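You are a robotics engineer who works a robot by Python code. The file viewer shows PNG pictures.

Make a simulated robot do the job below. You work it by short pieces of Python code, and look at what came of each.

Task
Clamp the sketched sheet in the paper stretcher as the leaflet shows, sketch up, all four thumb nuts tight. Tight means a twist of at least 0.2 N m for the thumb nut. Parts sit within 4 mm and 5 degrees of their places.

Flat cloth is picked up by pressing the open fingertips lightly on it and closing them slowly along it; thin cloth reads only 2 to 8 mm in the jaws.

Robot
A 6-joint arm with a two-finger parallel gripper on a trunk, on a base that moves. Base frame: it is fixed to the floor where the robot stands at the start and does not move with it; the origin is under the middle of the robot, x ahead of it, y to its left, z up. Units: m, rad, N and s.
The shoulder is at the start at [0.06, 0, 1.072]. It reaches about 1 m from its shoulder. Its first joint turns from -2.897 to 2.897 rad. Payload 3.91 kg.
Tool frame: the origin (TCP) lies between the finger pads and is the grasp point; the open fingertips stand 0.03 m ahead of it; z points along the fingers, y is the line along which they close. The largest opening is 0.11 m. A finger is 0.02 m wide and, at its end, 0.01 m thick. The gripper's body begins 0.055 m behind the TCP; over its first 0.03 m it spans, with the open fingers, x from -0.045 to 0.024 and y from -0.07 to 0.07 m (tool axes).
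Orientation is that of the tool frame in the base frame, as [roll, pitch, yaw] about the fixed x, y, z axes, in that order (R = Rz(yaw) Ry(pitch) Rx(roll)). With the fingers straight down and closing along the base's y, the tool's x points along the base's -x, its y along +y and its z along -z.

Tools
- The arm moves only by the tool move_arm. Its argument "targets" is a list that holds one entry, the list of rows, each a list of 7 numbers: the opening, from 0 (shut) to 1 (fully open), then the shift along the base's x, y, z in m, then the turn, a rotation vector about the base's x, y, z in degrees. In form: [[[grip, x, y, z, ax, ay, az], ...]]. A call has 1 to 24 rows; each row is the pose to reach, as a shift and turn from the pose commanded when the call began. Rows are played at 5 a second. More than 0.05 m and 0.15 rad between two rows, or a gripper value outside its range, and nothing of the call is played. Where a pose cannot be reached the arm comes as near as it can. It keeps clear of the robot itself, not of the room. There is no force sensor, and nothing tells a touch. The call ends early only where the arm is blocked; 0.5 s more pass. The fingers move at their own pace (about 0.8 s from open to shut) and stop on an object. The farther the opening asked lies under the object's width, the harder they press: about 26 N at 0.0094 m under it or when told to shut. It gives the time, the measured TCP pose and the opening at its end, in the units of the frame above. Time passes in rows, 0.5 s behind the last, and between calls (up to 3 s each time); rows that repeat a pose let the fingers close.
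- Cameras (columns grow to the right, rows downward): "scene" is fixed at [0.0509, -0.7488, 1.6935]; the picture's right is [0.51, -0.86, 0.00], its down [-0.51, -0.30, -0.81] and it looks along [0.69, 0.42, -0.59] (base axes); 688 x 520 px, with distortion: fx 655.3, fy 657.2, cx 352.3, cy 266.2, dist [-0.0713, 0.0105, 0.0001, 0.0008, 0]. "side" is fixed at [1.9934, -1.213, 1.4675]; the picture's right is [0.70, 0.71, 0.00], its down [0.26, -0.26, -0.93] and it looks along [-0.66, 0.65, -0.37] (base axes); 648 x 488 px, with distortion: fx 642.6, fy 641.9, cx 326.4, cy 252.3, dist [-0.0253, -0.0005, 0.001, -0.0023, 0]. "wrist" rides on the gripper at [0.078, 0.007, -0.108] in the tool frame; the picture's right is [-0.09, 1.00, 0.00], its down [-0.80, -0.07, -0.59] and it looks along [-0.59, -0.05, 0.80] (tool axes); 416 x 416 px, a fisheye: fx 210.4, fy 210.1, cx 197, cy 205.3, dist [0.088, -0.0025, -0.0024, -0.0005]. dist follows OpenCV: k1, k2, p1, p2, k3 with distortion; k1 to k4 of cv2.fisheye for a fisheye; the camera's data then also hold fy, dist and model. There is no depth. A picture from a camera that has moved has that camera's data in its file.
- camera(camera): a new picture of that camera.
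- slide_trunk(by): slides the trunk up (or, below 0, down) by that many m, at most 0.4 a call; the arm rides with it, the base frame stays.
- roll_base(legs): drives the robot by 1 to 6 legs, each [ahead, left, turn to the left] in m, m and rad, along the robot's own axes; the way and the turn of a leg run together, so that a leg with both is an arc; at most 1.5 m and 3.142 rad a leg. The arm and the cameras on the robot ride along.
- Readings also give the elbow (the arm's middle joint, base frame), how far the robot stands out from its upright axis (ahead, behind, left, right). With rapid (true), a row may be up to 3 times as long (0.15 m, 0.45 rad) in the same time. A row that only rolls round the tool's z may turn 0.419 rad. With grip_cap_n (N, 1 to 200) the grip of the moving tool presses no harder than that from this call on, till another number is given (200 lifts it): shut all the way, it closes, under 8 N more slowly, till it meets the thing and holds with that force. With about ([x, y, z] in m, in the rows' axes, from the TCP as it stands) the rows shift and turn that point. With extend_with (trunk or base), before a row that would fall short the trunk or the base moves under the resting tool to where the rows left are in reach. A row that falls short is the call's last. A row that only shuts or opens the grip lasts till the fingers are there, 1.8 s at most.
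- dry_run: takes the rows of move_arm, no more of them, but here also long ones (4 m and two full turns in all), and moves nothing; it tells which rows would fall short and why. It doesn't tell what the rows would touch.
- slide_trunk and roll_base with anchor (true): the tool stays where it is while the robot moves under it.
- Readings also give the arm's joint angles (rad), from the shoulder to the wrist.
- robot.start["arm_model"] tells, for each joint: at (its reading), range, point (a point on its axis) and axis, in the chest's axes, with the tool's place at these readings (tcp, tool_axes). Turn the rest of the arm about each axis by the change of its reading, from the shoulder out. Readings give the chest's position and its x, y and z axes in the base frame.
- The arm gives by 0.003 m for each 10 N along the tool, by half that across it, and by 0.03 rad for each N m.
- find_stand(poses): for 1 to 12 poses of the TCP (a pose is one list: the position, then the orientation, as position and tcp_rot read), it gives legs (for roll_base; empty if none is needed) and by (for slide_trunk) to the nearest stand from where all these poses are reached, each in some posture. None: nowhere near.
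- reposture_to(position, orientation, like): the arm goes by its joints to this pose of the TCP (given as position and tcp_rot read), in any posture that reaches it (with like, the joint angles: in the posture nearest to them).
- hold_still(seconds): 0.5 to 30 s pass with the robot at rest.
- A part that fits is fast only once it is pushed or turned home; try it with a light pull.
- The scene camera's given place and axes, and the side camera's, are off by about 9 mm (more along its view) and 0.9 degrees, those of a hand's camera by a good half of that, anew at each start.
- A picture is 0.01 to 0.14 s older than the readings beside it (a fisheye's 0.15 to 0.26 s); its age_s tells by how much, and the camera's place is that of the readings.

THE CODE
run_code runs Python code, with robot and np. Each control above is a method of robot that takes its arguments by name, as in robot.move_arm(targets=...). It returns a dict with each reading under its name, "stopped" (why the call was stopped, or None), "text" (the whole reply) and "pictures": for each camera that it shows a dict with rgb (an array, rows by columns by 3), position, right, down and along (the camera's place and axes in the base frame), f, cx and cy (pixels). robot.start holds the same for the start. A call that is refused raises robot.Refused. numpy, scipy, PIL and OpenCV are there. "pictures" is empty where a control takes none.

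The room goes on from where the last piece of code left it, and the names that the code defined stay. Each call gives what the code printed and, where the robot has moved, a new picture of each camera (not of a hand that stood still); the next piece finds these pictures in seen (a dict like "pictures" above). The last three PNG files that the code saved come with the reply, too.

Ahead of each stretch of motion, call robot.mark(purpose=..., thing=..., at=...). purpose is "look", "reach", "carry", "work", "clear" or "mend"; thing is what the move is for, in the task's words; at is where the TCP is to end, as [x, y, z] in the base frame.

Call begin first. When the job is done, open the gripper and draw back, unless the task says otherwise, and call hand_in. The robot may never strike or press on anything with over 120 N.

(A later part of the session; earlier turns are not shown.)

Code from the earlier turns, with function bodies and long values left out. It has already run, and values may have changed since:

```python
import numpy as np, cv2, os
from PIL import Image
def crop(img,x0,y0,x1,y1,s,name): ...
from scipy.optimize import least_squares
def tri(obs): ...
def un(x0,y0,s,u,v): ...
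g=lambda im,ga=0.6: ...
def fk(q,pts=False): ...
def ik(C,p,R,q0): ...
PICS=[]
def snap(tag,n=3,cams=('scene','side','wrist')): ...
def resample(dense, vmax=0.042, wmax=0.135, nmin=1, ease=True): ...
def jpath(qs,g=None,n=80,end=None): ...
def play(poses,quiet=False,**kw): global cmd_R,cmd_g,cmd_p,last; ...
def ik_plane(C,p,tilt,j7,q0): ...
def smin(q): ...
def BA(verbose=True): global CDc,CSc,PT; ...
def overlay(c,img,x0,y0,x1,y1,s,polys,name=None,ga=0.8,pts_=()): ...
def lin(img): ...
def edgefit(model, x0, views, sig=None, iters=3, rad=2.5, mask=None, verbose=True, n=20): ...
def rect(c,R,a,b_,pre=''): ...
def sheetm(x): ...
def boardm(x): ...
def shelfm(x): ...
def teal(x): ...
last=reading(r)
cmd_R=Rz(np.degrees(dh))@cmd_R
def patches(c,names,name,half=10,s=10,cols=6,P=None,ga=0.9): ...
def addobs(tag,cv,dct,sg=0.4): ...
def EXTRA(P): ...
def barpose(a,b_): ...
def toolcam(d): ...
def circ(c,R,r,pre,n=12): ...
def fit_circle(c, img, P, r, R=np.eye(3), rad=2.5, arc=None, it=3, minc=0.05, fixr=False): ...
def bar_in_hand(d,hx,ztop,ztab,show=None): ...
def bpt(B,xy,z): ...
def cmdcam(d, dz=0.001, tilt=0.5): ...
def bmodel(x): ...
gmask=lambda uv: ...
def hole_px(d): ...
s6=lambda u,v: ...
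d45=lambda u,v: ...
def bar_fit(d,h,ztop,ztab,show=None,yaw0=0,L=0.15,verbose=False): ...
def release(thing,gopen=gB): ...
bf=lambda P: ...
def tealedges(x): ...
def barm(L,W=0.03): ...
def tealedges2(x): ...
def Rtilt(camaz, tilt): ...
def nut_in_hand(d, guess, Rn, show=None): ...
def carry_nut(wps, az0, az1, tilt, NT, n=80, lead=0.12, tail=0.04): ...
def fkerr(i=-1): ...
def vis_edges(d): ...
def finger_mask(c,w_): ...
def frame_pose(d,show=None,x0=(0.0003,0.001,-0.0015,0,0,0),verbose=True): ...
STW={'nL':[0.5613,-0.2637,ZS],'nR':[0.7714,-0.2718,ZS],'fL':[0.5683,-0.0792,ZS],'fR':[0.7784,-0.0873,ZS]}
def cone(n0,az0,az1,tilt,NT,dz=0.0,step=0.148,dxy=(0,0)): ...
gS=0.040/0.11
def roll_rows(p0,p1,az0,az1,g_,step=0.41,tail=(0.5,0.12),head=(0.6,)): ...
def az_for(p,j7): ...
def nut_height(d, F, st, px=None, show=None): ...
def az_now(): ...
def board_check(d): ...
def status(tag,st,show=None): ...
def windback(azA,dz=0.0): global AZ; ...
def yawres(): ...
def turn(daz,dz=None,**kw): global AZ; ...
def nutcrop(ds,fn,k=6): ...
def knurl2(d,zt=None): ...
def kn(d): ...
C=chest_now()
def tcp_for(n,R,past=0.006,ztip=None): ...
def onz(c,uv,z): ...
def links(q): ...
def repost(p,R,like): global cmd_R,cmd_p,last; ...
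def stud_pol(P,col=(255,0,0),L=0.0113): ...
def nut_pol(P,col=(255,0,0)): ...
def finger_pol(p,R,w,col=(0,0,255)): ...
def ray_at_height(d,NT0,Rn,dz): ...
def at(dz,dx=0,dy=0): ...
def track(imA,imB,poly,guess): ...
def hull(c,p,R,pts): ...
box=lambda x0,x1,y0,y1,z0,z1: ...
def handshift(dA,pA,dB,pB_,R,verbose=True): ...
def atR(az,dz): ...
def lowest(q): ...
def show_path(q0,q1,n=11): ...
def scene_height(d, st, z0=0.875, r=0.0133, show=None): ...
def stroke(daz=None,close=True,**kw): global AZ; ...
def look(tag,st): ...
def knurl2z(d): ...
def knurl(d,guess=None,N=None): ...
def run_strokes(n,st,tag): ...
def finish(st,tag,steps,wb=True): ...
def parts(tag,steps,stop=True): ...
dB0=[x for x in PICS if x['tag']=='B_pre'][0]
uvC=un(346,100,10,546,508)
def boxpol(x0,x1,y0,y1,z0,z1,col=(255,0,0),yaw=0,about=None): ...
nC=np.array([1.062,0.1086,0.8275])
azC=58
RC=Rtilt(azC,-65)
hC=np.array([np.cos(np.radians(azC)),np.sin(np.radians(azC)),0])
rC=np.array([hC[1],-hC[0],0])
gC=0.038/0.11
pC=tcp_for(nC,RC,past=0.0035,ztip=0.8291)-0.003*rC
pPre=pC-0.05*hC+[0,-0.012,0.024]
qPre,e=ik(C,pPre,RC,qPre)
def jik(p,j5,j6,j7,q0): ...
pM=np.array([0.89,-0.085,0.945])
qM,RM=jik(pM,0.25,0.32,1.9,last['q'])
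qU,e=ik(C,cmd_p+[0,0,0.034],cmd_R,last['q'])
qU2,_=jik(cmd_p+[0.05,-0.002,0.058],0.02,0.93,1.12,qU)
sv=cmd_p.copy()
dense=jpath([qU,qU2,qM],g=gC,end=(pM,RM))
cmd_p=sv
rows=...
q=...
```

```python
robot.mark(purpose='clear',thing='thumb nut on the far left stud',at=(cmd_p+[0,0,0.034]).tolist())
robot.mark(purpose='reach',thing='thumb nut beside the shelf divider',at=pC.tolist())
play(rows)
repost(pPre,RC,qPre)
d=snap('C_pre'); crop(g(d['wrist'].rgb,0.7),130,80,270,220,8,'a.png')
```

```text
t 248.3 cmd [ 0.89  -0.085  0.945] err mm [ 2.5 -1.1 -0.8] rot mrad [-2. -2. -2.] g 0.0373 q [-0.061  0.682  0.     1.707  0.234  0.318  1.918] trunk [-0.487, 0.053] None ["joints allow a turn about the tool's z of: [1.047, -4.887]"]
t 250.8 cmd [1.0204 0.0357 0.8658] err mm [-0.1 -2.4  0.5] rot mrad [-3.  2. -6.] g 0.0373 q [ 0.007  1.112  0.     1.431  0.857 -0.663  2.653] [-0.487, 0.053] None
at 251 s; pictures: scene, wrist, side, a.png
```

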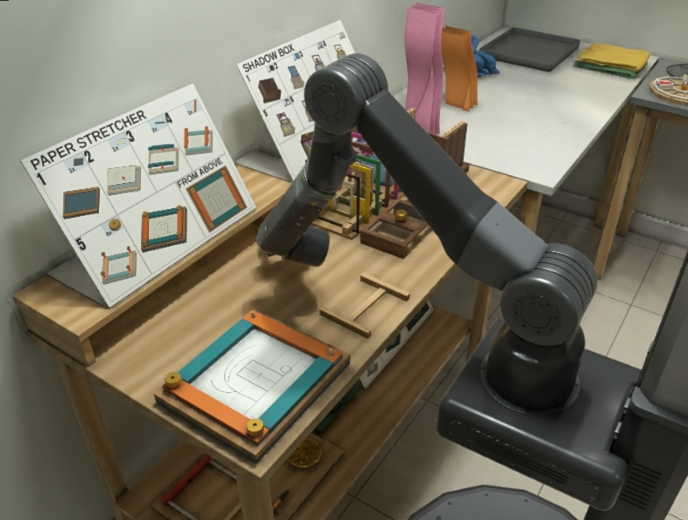

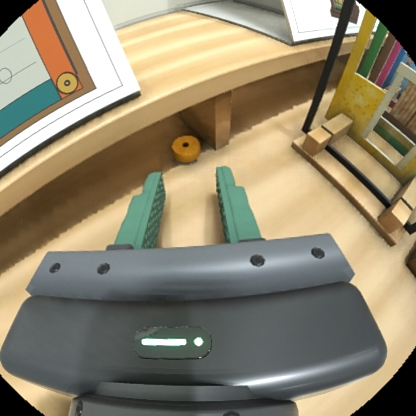

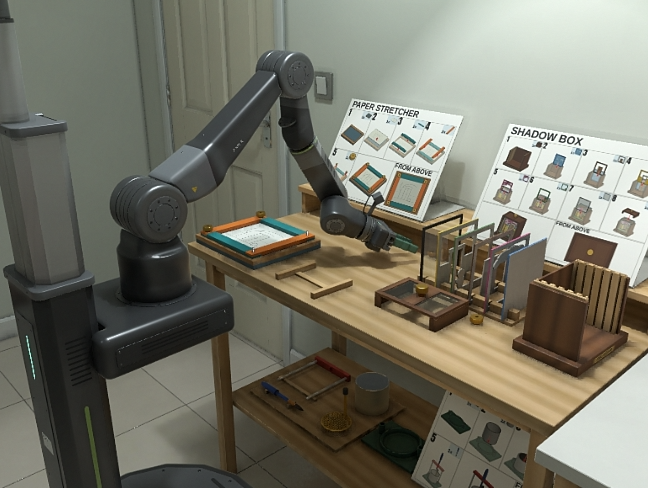

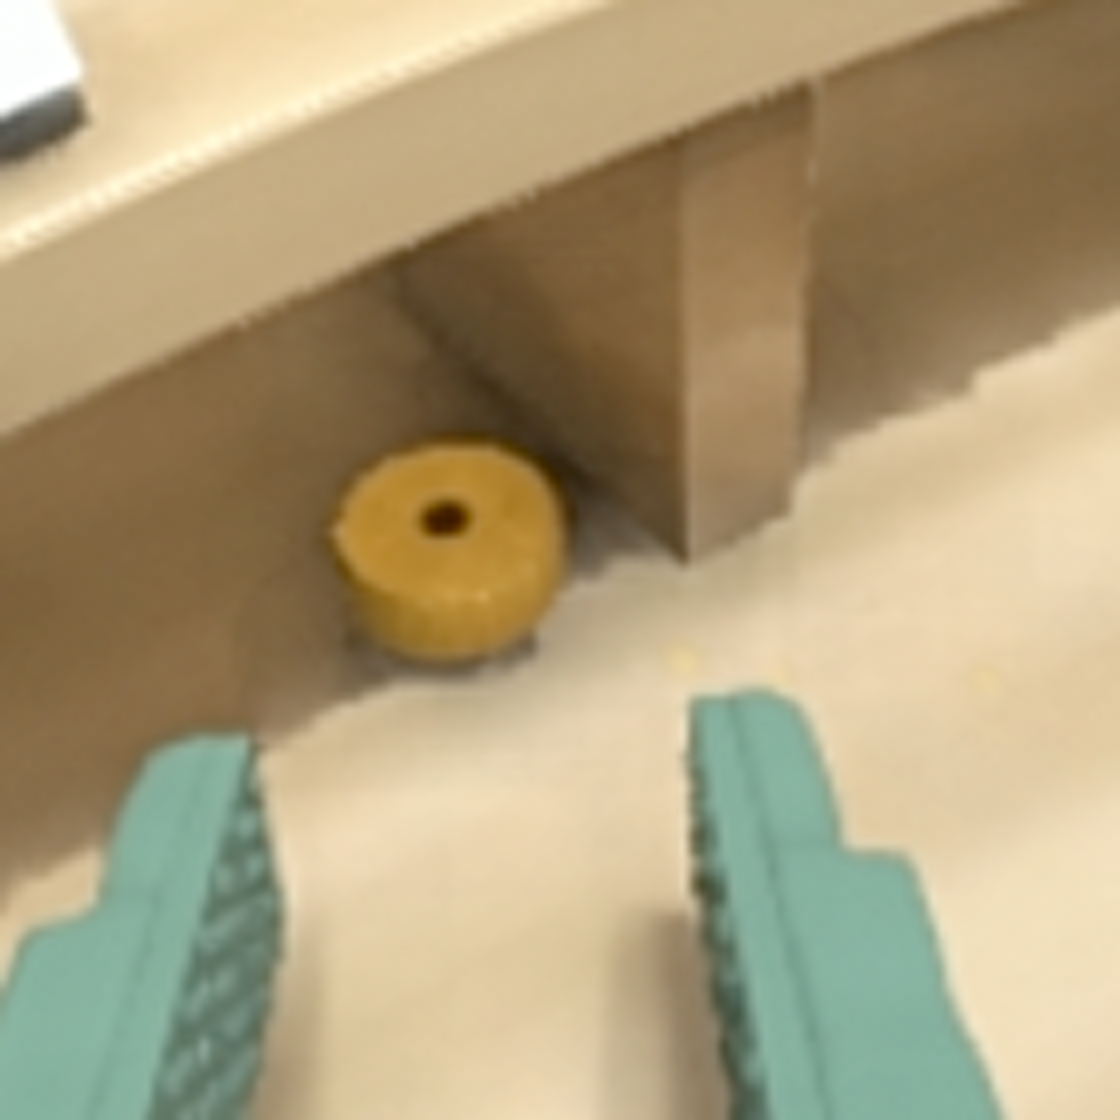

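```python
c=cmdcam(d,dz=0.0,tilt=0.5); c0=cmdcam(dB0,dz=0.0,tilt=0.5)
uC=un(130,80,8,445,519); uK=un(130,80,8,688,561)
PC=onz(c,uC,0.8345); K=onz(c,uK,0.8185); K2=onz(c,un(130,80,8,400,298),0.8185)
print('nut',PC.round(4),'corner',K.round(4),K2.round(4)); print(tri([(c,uC),(c0,uvC)]),tri([(c,uK),(c0,un(346,100,10,672,668))]))
print('shelf',[onz(c,un(130,80,8,u,v),0.891).round(4) for u,v in ((10,433),(400,256),(810,80))])
print('corner in hand axes f,r mm',((K-PC)@hC*1e3).round(1),((K-PC)@rC*1e3).round(1))
pC=tcp_for(PC,RC,past=0.004,ztip=0.8293)-0.002*rC
W=np.array([pC+RC@[x,y,z] for x,y,z in ((0.01,0.0287,0.03),(0.01,-0.0287,0.03),(0.024,0.056,-0.055),(0.024,-0.056,-0.055),(0.024,0.056,-0.075),(0.024,-0.056,-0.075))]); print(W.round(4))
fp=finger_pol(pC,RC,0.0373); fp+= [(np.array([[*v[:2],0.8185] for v in pl]),(255,255,0)) for pl,_ in fp]
overlay(c,c.rgb,150,100,240,190,12,nut_pol(PC)+fp,'a.png',ga=0.7)
```

```text
nut [1.0608 0.1086 0.8345] corner [1.0884 0.0969 0.8185] [1.0887 0.1677 0.8185]
(array([1.06048824, 0.10787463, 0.83531661]), [array([-0., -0.]), array([-0.,  0.])]) (array([1.08580899, 0.09324856, 0.82261747]), [array([0.2, 0.4]), array([ 0. , -0.4])])
shelf [array([1.0138, 0.089 , 0.891 ]), array([1.0499, 0.0864, 0.891 ]), array([1.0948, 0.0854, 0.891 ])]
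corner in hand axes f,r mm 4.7 29.6
[[1.0878 0.1014 0.8384]
 [1.0392 0.1318 0.8384]
 [1.0733 0.0266 0.887 ]
 [0.9783 0.086  0.887 ]
 [1.0637 0.0112 0.8954]
 [0.9687 0.0706 0.8954]]
at 251 s; pictures: a.png
```

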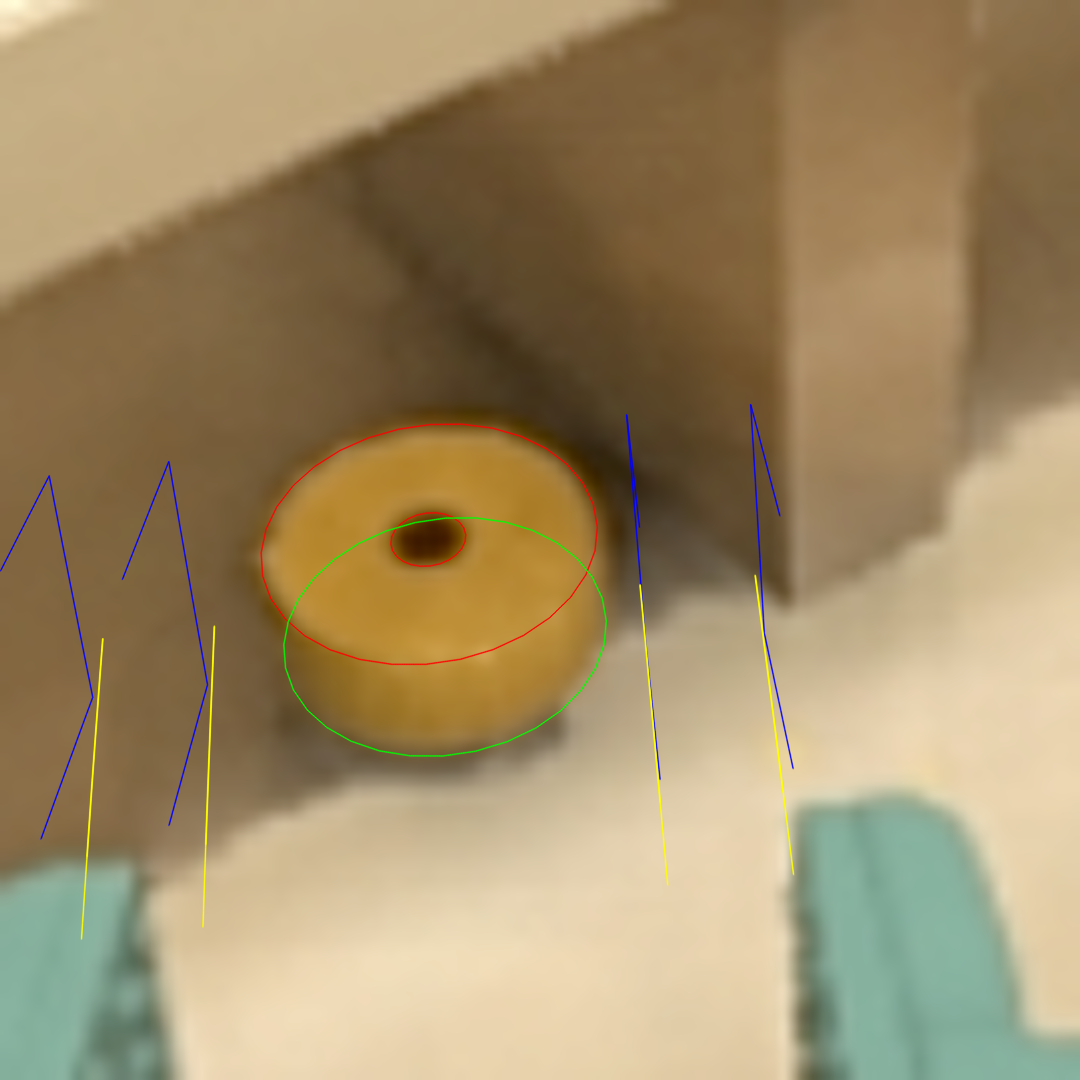

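```python
pC=tcp_for(PC,RC,past=0.0033,ztip=0.8293)-0.0032*rC
robot.mark(purpose='reach',thing='thumb nut beside the shelf divider',at=pC.tolist())
rows=[(cmd_p+(pC-0.03*RC[:,2]-cmd_p)*0.4,RC,gC),(pC-0.03*RC[:,2],RC,gC),(pC-0.016*RC[:,2],RC,gC),(pC-0.006*RC[:,2],RC,gC),(pC-0.001*RC[:,2],RC,gC),(pC,RC,gC),(pC,RC,0.0)]
play(rows)
d=snap('C_grip'); RnC=RC.T.copy(); pCpick=pC.copy(); NT=RC.T@(PC-pC); NT[1]=0; print(NT)
NTm=nut_in_hand(d,NT,RnC,show='b.png'); crop(g(d['wrist'].rgb,0.7),130,120,270,260,8,'a.png')
```

```text
t 252.9 cmd [1.0455 0.09   0.842 ] err mm [ 0.2 -1.5  1. ] rot mrad [-5.  3. -6.] g 0.0247 q [ 0.058  1.211  0.     1.223  0.909 -0.569  2.539] trunk [-0.487, 0.053] None ["joints allow a turn about the tool's z of: [0.349, -5.411]"]
[0.00331816 0.         0.02481157]
nut top in tool [0.0035 0.0002 0.0253] r 0.0031 35 px [189.01 179.19]
at 253 s; pictures: scene, wrist, side, b.png, a.png
```

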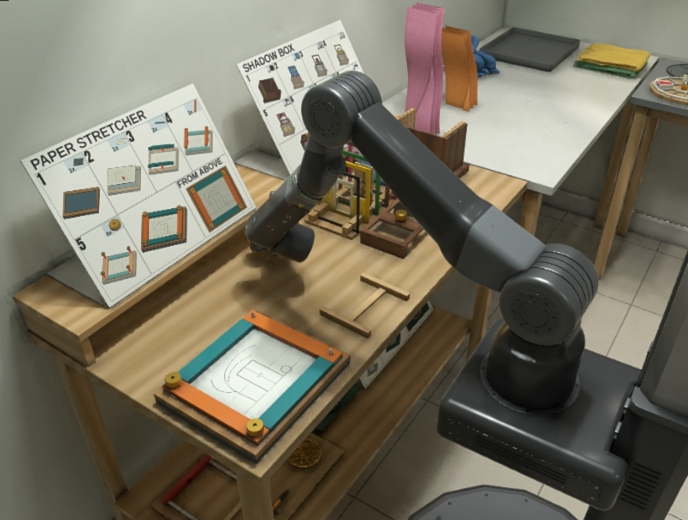

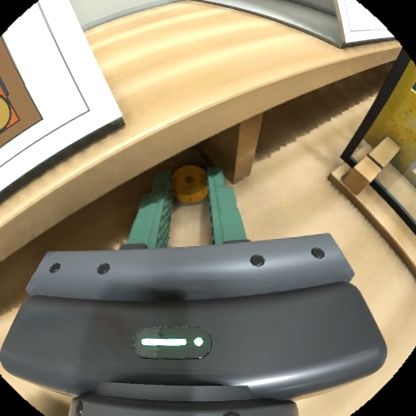

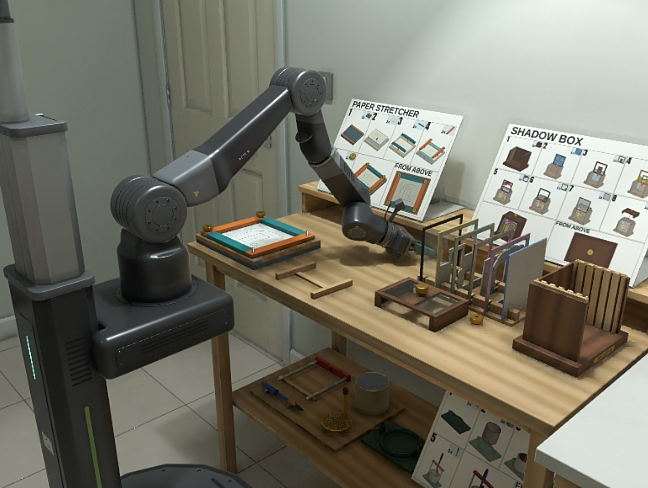

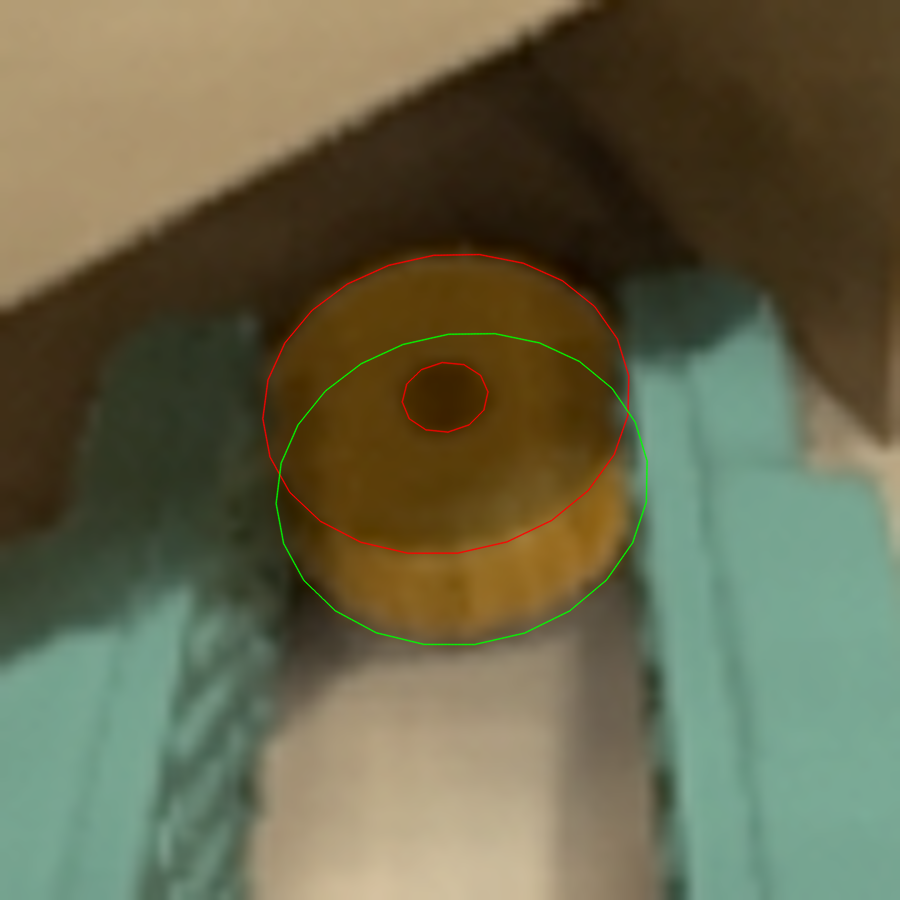

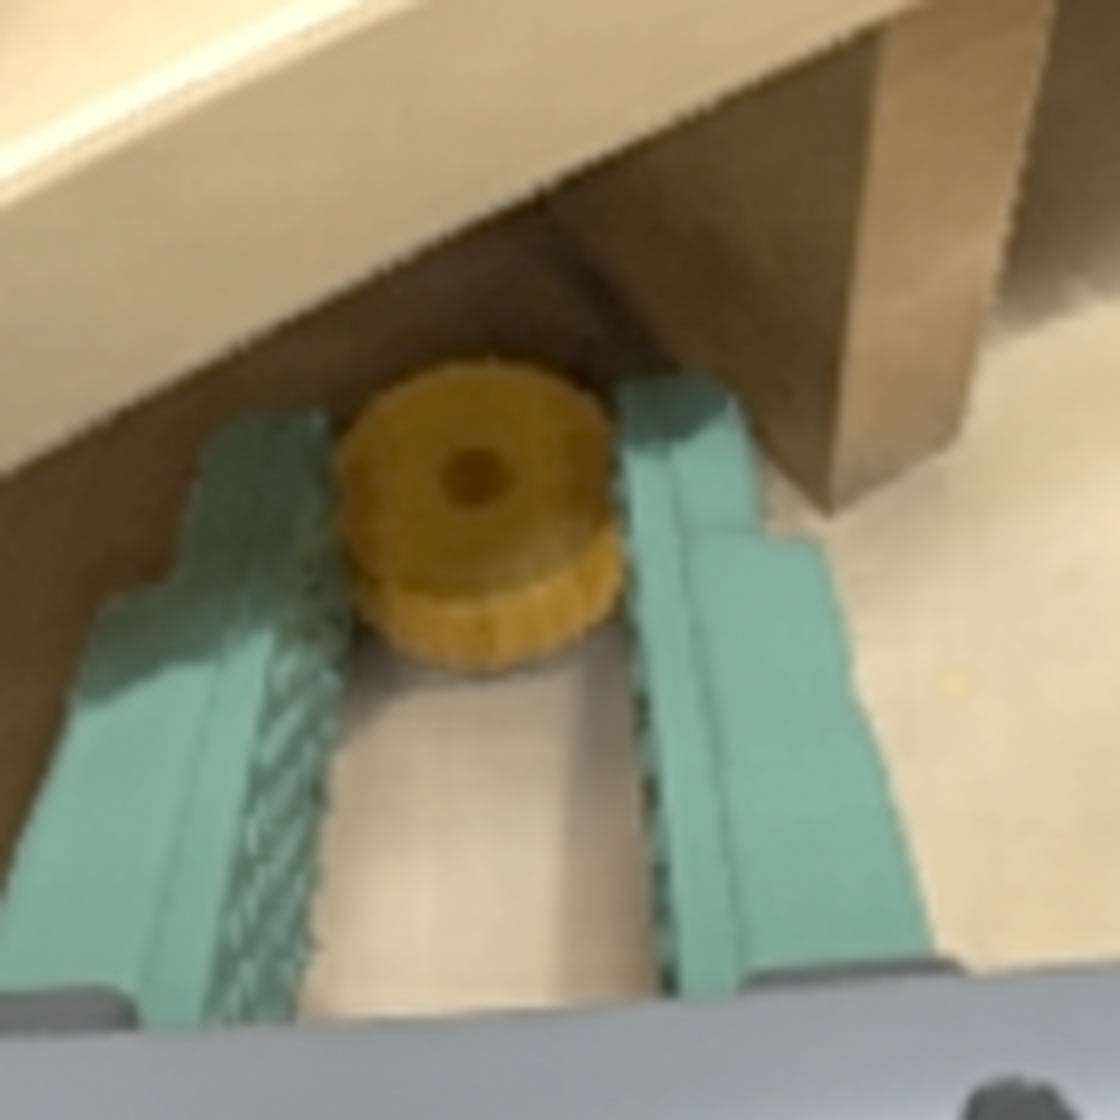

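```python
NT=NTm.copy()
azL=73.0; RL=Rtilt(azL,-65); hL=np.array([np.cos(np.radians(azL)),np.sin(np.radians(azL)),0])
sL=np.array([0.7795,-0.0854,0.8674]); nH=sL+0.015*hL+[0,0,0.016+0.010]
n0=cmd_p+cmd_R@NT
wps=[n0-0.025*RC[:,2]+[0,-0.002,0.001],n0-0.07*RC[:,2]+[0,-0.004,0.003],np.array([0.975,0.012,0.888]),np.array([0.89,-0.033,0.905]),np.array([0.82,-0.060,0.901]),nH]
dense=carry_nut(wps,58,azL,-65,NT,lead=0.2,tail=0.05)
rows=resample(dense,vmax=0.036)
rows=rows[:-1]+[(rows[-1][0]+(rows[-2][0]-rows[-1][0])*0.12,rows[-1][1],0.0),rows[-1]]
q=last['q']; ok=True
for p,R,_ in rows:
    q,e=ik(C,p,R,q); T,P,fe=links(q); print((p+R@NT).round(3),q.round(2),'%.4f %.3f'%(e,smin(q)),'box',(p+R@[-0.045,0,-0.08]).round(3),'left',(p+R@[0.024,-0.056,-0.055]).round(3)); ok&=(e<1e-5 and q[6]<2.93)
if ok:
    robot.mark(purpose='carry',thing='thumb nut to the far right stud',at=(sL+[0,0,0.009]-RL@NT).tolist())
    play(rows)
    d=snap('C_over',n=5); NTm=nut_in_hand(d,NT,RnC,show='b.png')
    crop(g(d['wrist'].rgb,0.8),130,130,250,250,9,'a.png')
```

```text
[1.051 0.097 0.842] [ 0.05  1.19  0.    1.27  0.88 -0.59  2.58] 0.0000 -0.072 box [ 0.989 -0.001  0.842] left [0.969 0.072 0.894]
[1.036 0.069 0.858] [ 0.02  1.13  0.    1.38  0.87 -0.64  2.62] 0.0000 -0.077 box [ 0.974 -0.029  0.858] left [0.954 0.045 0.91 ]
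[1.017 0.044 0.872] [-0.02  1.08  0.    1.48  0.84 -0.68  2.67] 0.0000 -0.081 box [ 0.957 -0.056  0.872] left [0.935 0.018 0.924]
[0.991 0.023 0.883] [-0.06  1.03  0.    1.57  0.82 -0.71  2.72] 0.0000 -0.084 box [ 0.934 -0.079  0.884] left [ 0.91  -0.006  0.936]
[0.962 0.004 0.892] [-0.12  1.    0.    1.65  0.82 -0.74  2.75] 0.0000 -0.086 box [ 0.909 -0.099  0.892] left [ 0.883 -0.028  0.944]
[ 0.932 -0.013  0.9  ] [-0.18  0.96  0.    1.71  0.83 -0.77  2.77] 0.0000 -0.088 box [ 0.882 -0.118  0.9  ] left [ 0.854 -0.047  0.952]
[ 0.9   -0.029  0.905] [-0.25  0.94  0.    1.75  0.85 -0.8   2.78] 0.0000 -0.089 box [ 0.854 -0.135  0.905] left [ 0.823 -0.066  0.957]
[ 0.867 -0.043  0.904] [-0.33  0.94  0.    1.78  0.88 -0.83  2.79] 0.0000 -0.091 box [ 0.825 -0.151  0.905] left [ 0.792 -0.082  0.957]
[ 0.834 -0.055  0.902] [-0.4   0.94  0.    1.8   0.91 -0.86  2.8 ] 0.0000 -0.093 box [ 0.796 -0.165  0.903] left [ 0.76  -0.098  0.955]
[ 0.8   -0.066  0.898] [-0.48  0.95  0.    1.81  0.95 -0.88  2.8 ] 0.0000 -0.095 box [ 0.766 -0.177  0.898] left [ 0.728 -0.111  0.95 ]
[ 0.786 -0.07   0.894] [-0.51  0.96  0.    1.8   0.99 -0.89  2.79] 0.0000 -0.096 box [ 0.752 -0.181  0.894] left [ 0.713 -0.115  0.946]
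[ 0.784 -0.071  0.893] [-0.52  0.96  0.    1.8   0.99 -0.89  2.79] 0.0000 -0.096 box [ 0.75  -0.182  0.894] left [ 0.711 -0.116  0.946]
t 256.2 cmd [ 0.7766 -0.0943  0.9009] err mm [ 1.6 -1.3  1.4] rot mrad [-3. -2. -3.] g 0.0247 q [-0.522  0.953  0.     1.796  1.007 -0.89   2.775] trunk [-0.487, 0.053] None ["joints allow a turn about the tool's z of: [0.175, -5.76]"]
nut top in tool [0.0035 0.0001 0.0253] r 0.0031 40 px [188.93 179.22]
at 256 s; pictures: scene, wrist, side, b.png, a.png
```

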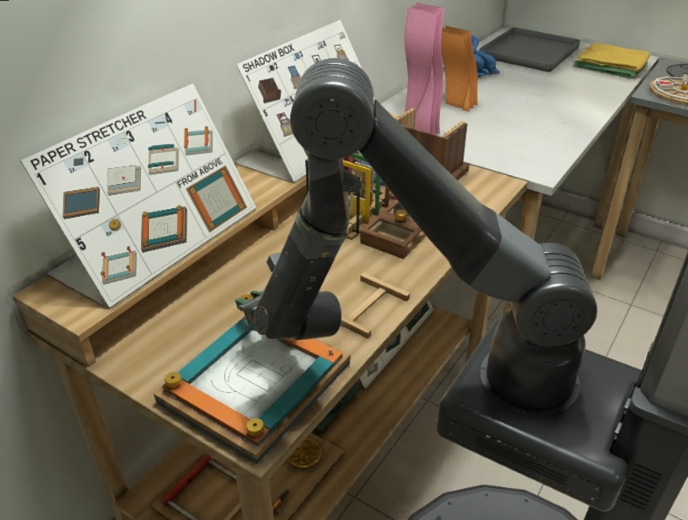

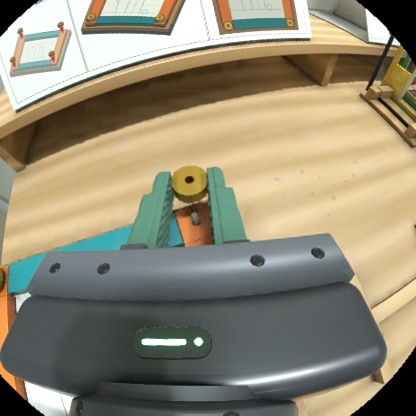

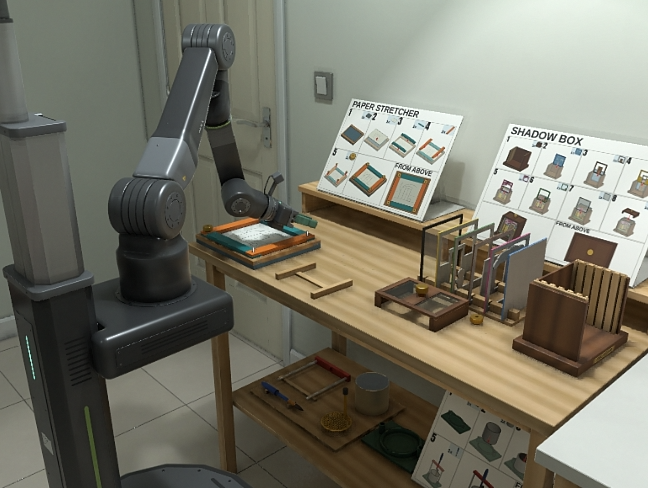

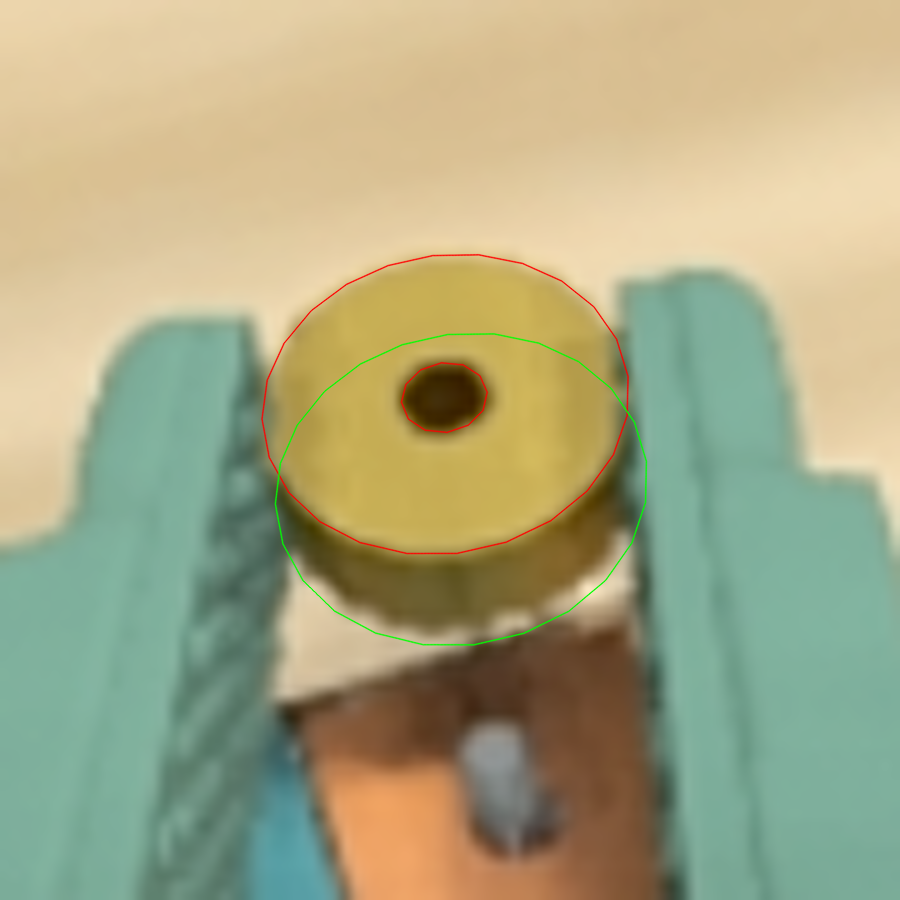

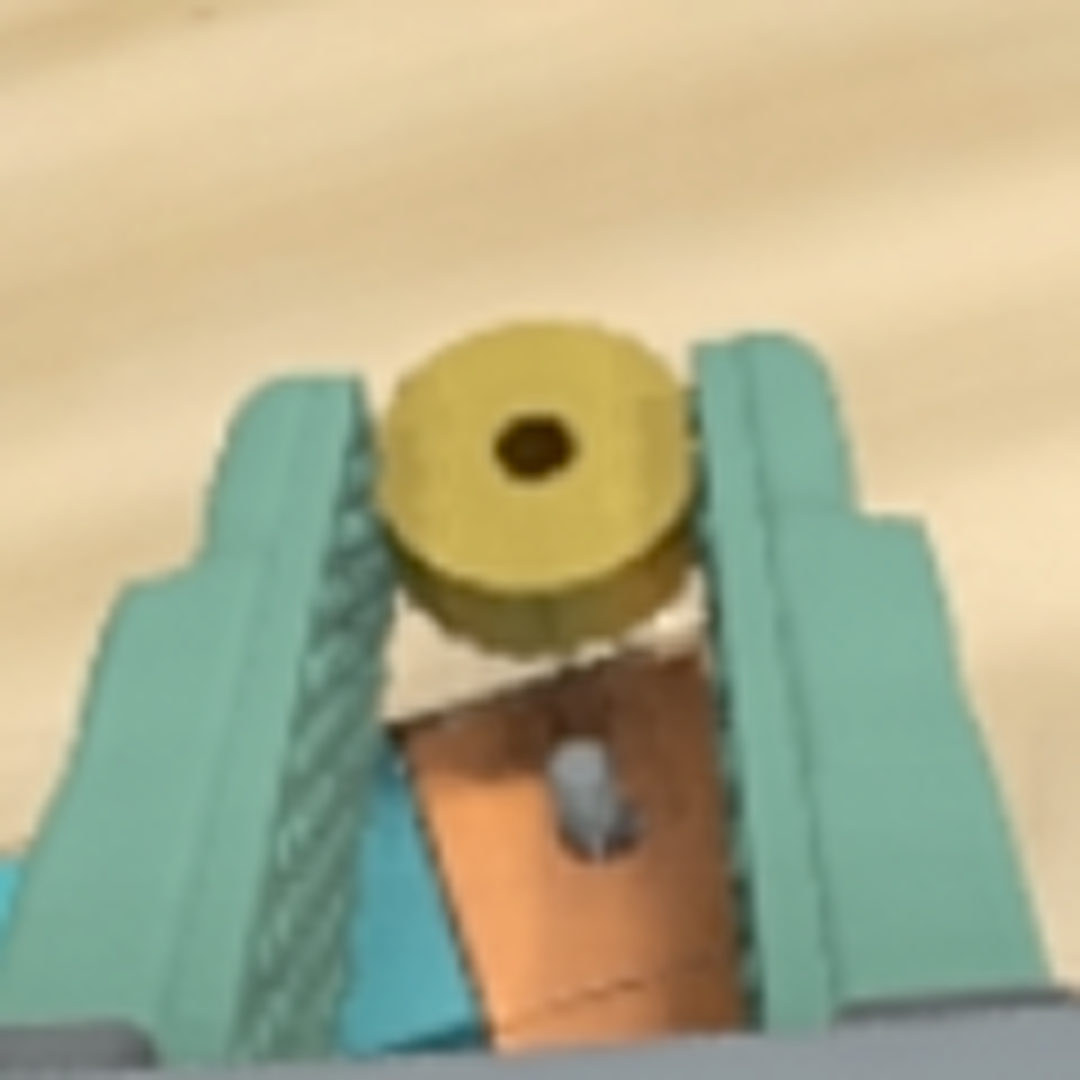

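```python
c=cmdcam(d,dz=0.0,tilt=0.5)
S=onz(c,un(145,140,10,493,755),0.8674); print('stud',S.round(4)); u=c.proj(S)[0].astype(int)
o1=overlay(c,c.rgb,u[0]-10,u[1]-8,u[0]+14,u[1]+16,24,stud_pol(S),ga=0.8)
Pn=cmd_p+cmd_R@NTm; print('nut',Pn.round(4),'nut-stud',((Pn-S)*1e3).round(1))
stR=STW['fR'][:2]+np.array([0.0007,0.0002]); off=np.r_[stR,0.8684]-S; print(off)
u=CSc.proj(Pn+off)[0].astype(int)
o2=overlay(CSc,d['scene'].rgb,u[0]-12,u[1]-10,u[0]+12,u[1]+14,24,nut_pol(Pn+off),ga=0.8)
u=CSc.proj(S+off)[0].astype(int); dF=[x for x in PICS if x['tag']=='free'][0]
o3=overlay(CSc,dF['scene'].rgb,u[0]-12,u[1]-10,u[0]+12,u[1]+14,24,stud_pol(S+off),ga=0.8)
u=CDc.proj(Pn+off)[0].astype(int)
o4=overlay(CDc,d['side'].rgb,u[0]-14,u[1]-7,u[0]+10,u[1]+17,24,nut_pol(Pn+off)+stud_pol(S+off)+finger_pol(cmd_p+off,cmd_R,0.026),ga=0.8)
Image.fromarray(np.vstack([np.hstack([o1,o2]),np.hstack([o3,o4])])).save('a.png')
```

```text
stud [ 0.7798 -0.0862  0.8674]
nut [ 0.7838 -0.0711  0.8934] nut-stud [ 4.1 15.2 26. ]
[-0.00066137 -0.00089222  0.001     ]
at 256 s; pictures: a.png
```

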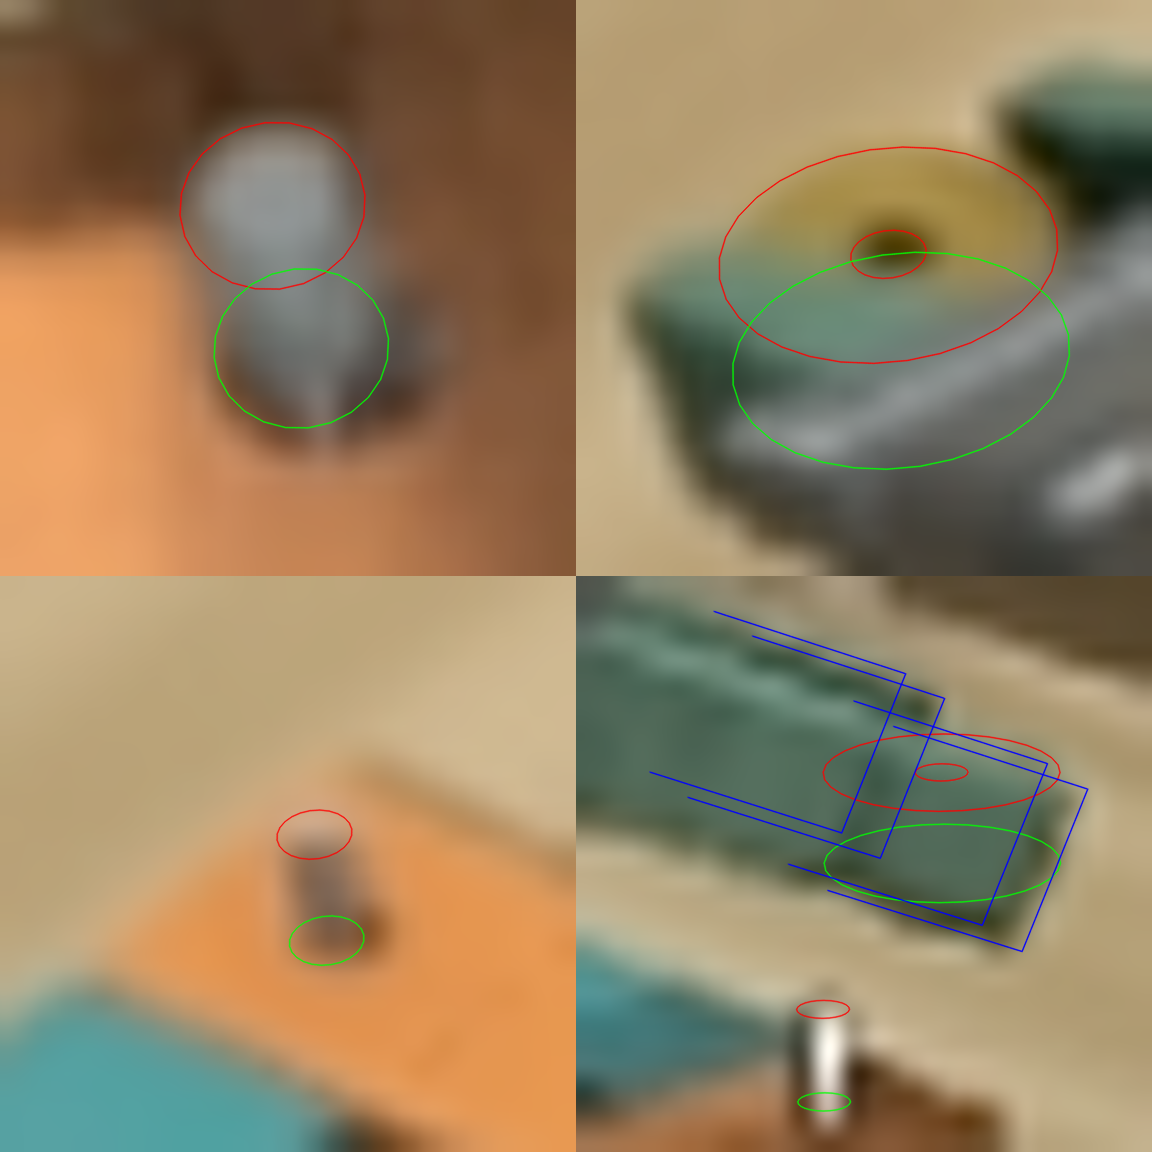

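```python
NT=NTm.copy(); n1=np.r_[S[:2],0.8934]
def atR(az,dz,dxy=(0,0)): R=Rtilt(az,-65); return (n1+[dxy[0],dxy[1],dz]-R@NT,R,0.0)
robot.mark(purpose='carry',thing='thumb nut onto the far right stud',at=atR(57,-0.016)[0].tolist())
rows=[atR(73,-0.002,(0.002,0.0076)),atR(73,-0.0055,(0.0001,0.0005)),atR(73,-0.0085),atR(73,-0.011),atR(72,-0.0125),atR(68,-0.0135),atR(63,-0.0145),atR(59,-0.0153),atR(57.3,-0.0157),atR(57,-0.0157)]
play(rows)
d=snap('C_tw',n=5); nut_in_hand(d,NTm,RnC)
try:
    F=frame_pose(d); print('stud',F(np.r_[STW['fR'][:2],0.8684]),'nut',cmd_p+cmd_R@NT)
except Exception as e: print(e)
Pn=cmd_p+cmd_R@NT+off
u=CSc.proj(Pn)[0].astype(int)
o2=overlay(CSc,d['scene'].rgb,u[0]-12,u[1]-10,u[0]+12,u[1]+14,24,nut_pol(Pn),ga=0.8)
u=CDc.proj(Pn)[0].astype(int)
o4=overlay(CDc,d['side'].rgb,u[0]-14,u[1]-7,u[0]+10,u[1]+17,24,nut_pol(Pn)+stud_pol(S+off)+finger_pol(cmd_p+off,cmd_R,0.026),ga=0.8)
Image.fromarray(np.hstack([o2,o4])).save('a.png')
```

```text
t 258.4 cmd [ 0.7664 -0.1066  0.8852] err mm [ 0.7 -3.8  6.8] rot mrad [15. -9. -2.] g 0.0247 q [-0.581  0.998  0.     1.669  1.393 -1.005  2.628] trunk [-0.487, 0.053] None ["joints allow a turn about the tool's z of: [0.349, -5.585]"]
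nut top in tool [0.0035 0.0001 0.0253] r 0.0031 40 px [188.94 179.22]
frame shift mm [-1.6  0.5 -2.8] mrad [-0.3  0.3  0.2] n 7 med px 0.06
stud [ 0.77673974 -0.08686173  0.86552656] nut [ 0.77976137 -0.08620778  0.8777    ]
at 258 s; pictures: scene, wrist, side, a.png
```

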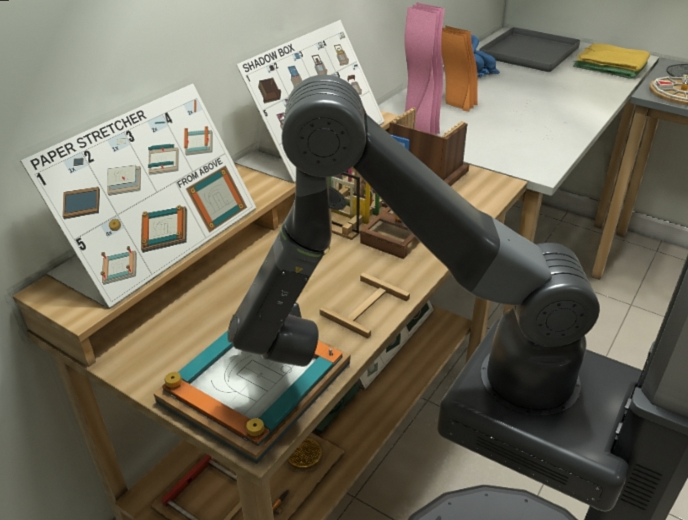

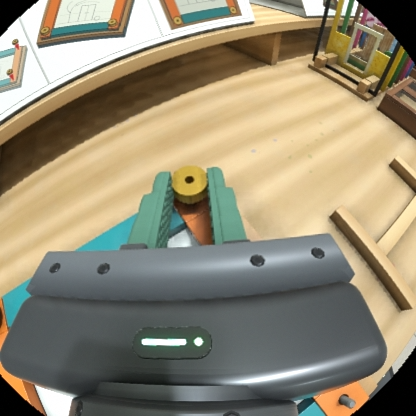

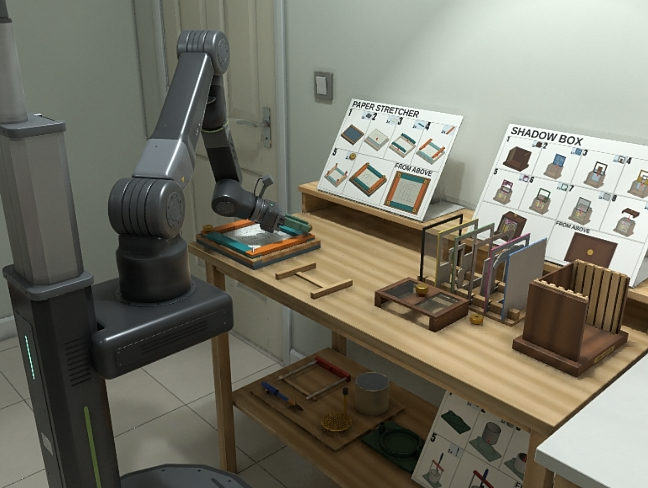

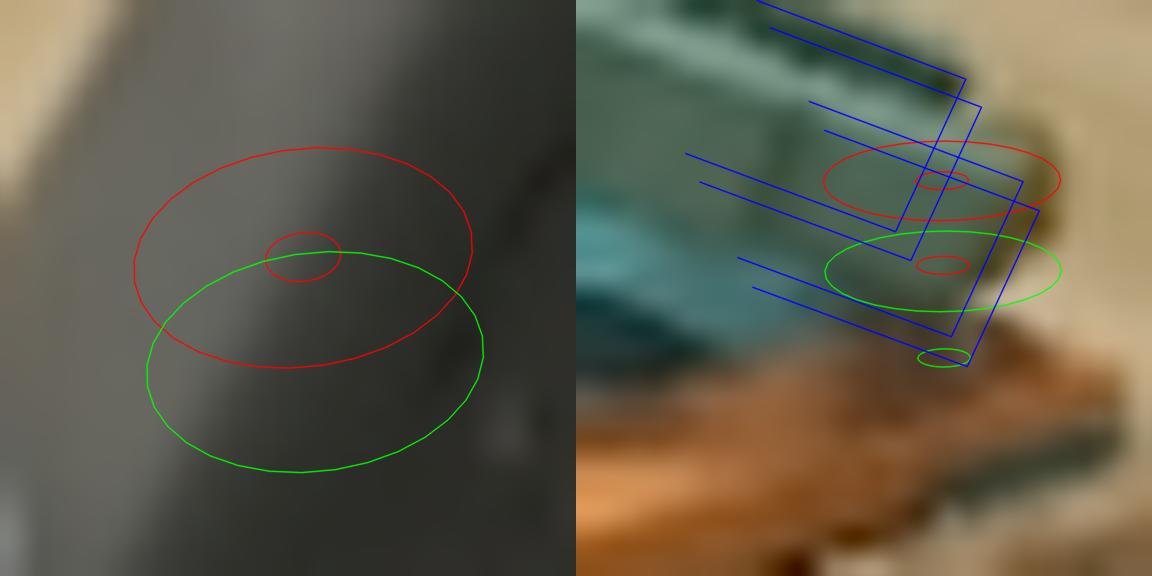

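```python
dOver=[x for x in PICS if x['tag']=='C_over'][0]; pOver=dOver['cmd'][0].copy()
robot.mark(purpose='mend',thing='thumb nut onto the far right stud',at=atR(73,-0.008)[0].tolist())
rows=[atR(58,-0.0105),atR(63,-0.0078),atR(69,-0.0072),atR(72.6,-0.0074),atR(73,-0.0078)]
play(rows)
d=snap('C_up',n=6); nut_in_hand(d,NTm,RnC)
def handshift(dA,pA,dB,pB_,R,regs):
    res=[]
    for cc,k,pts in regs:
        ctr=np.mean(pts,0); PA=pA+off+R@ctr; PB_=pB_+off+R@ctr; gs=cc.proj(PB_)[0]-cc.proj(PA)[0]
        v,e=track(dA[k].rgb,dB[k].rgb,hull(cc,pA+off,R,pts),gs); print('  ',k,(v-gs).round(2),'res %.1f'%e)
        J=np.stack([(cc.proj(PB_+dd_*1e-3)[0]-cc.proj(PB_)[0]) for dd_ in np.eye(3)],1); res.append((J,v-gs))
    out=np.linalg.lstsq(np.vstack([r[0] for r in res]),np.hstack([r[1] for r in res]),rcond=None)[0]; print('hand off its command, mm',out.round(2)); return out
regs=[(CSc,'scene',box(0.003,0.011,-0.022,0.022,0.0,0.024)),(CDc,'side',box(-0.004,0.014,-0.022,0.022,-0.02,0.035)),(CDc,'side',box(-0.02,0.026,-0.05,0.055,-0.11,-0.05))]
hs=handshift(dOver,pOver,d,cmd_p,RL,regs)
Image.fromarray(np.hstack([cv2.resize(g(x['wrist'].rgb,0.8)[150:260,130:240],None,fx=6,fy=6,interpolation=cv2.INTER_CUBIC) for x in (dOver,d)])).save('a.png')
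Pn=cmd_p+cmd_R@NT+off
u=CSc.proj(Pn)[0].astype(int)
o2=overlay(CSc,d['scene'].rgb,u[0]-12,u[1]-10,u[0]+12,u[1]+14,24,nut_pol(Pn),ga=0.8)
u=CDc.proj(Pn)[0].astype(int)
o4=overlay(CDc,d['side'].rgb,u[0]-14,u[1]-7,u[0]+10,u[1]+17,24,nut_pol(Pn)+stud_pol(S+off)+finger_pol(cmd_p+off,cmd_R,0.026),ga=0.8)
Image.fromarray(np.hstack([o2,o4])).save('b.png')
```

```text
t 259.6 cmd [ 0.7725 -0.1095  0.8931] err mm [ 1.3 -1.2  2.3] rot mrad [-4.  0. -6.] g 0.0245 q [-0.552  0.974  0.     1.824  1.011 -0.922  2.819] trunk [-0.487, 0.053] None ["joints allow a turn about the tool's z of: [0.175, -5.76]"]
nut top in tool [0.0035 0.0001 0.0253] r 0.0031 40 px [188.96 179.18]
   scene [ 0.33 -0.09] res 3.6
   side [0.47 0.22] res 4.9
   side [0.21 0.06] res 2.8
hand off its command, mm [ 1.01  0.14 -0.34]
at 260 s; pictures: scene, wrist, side, a.png, b.png
```

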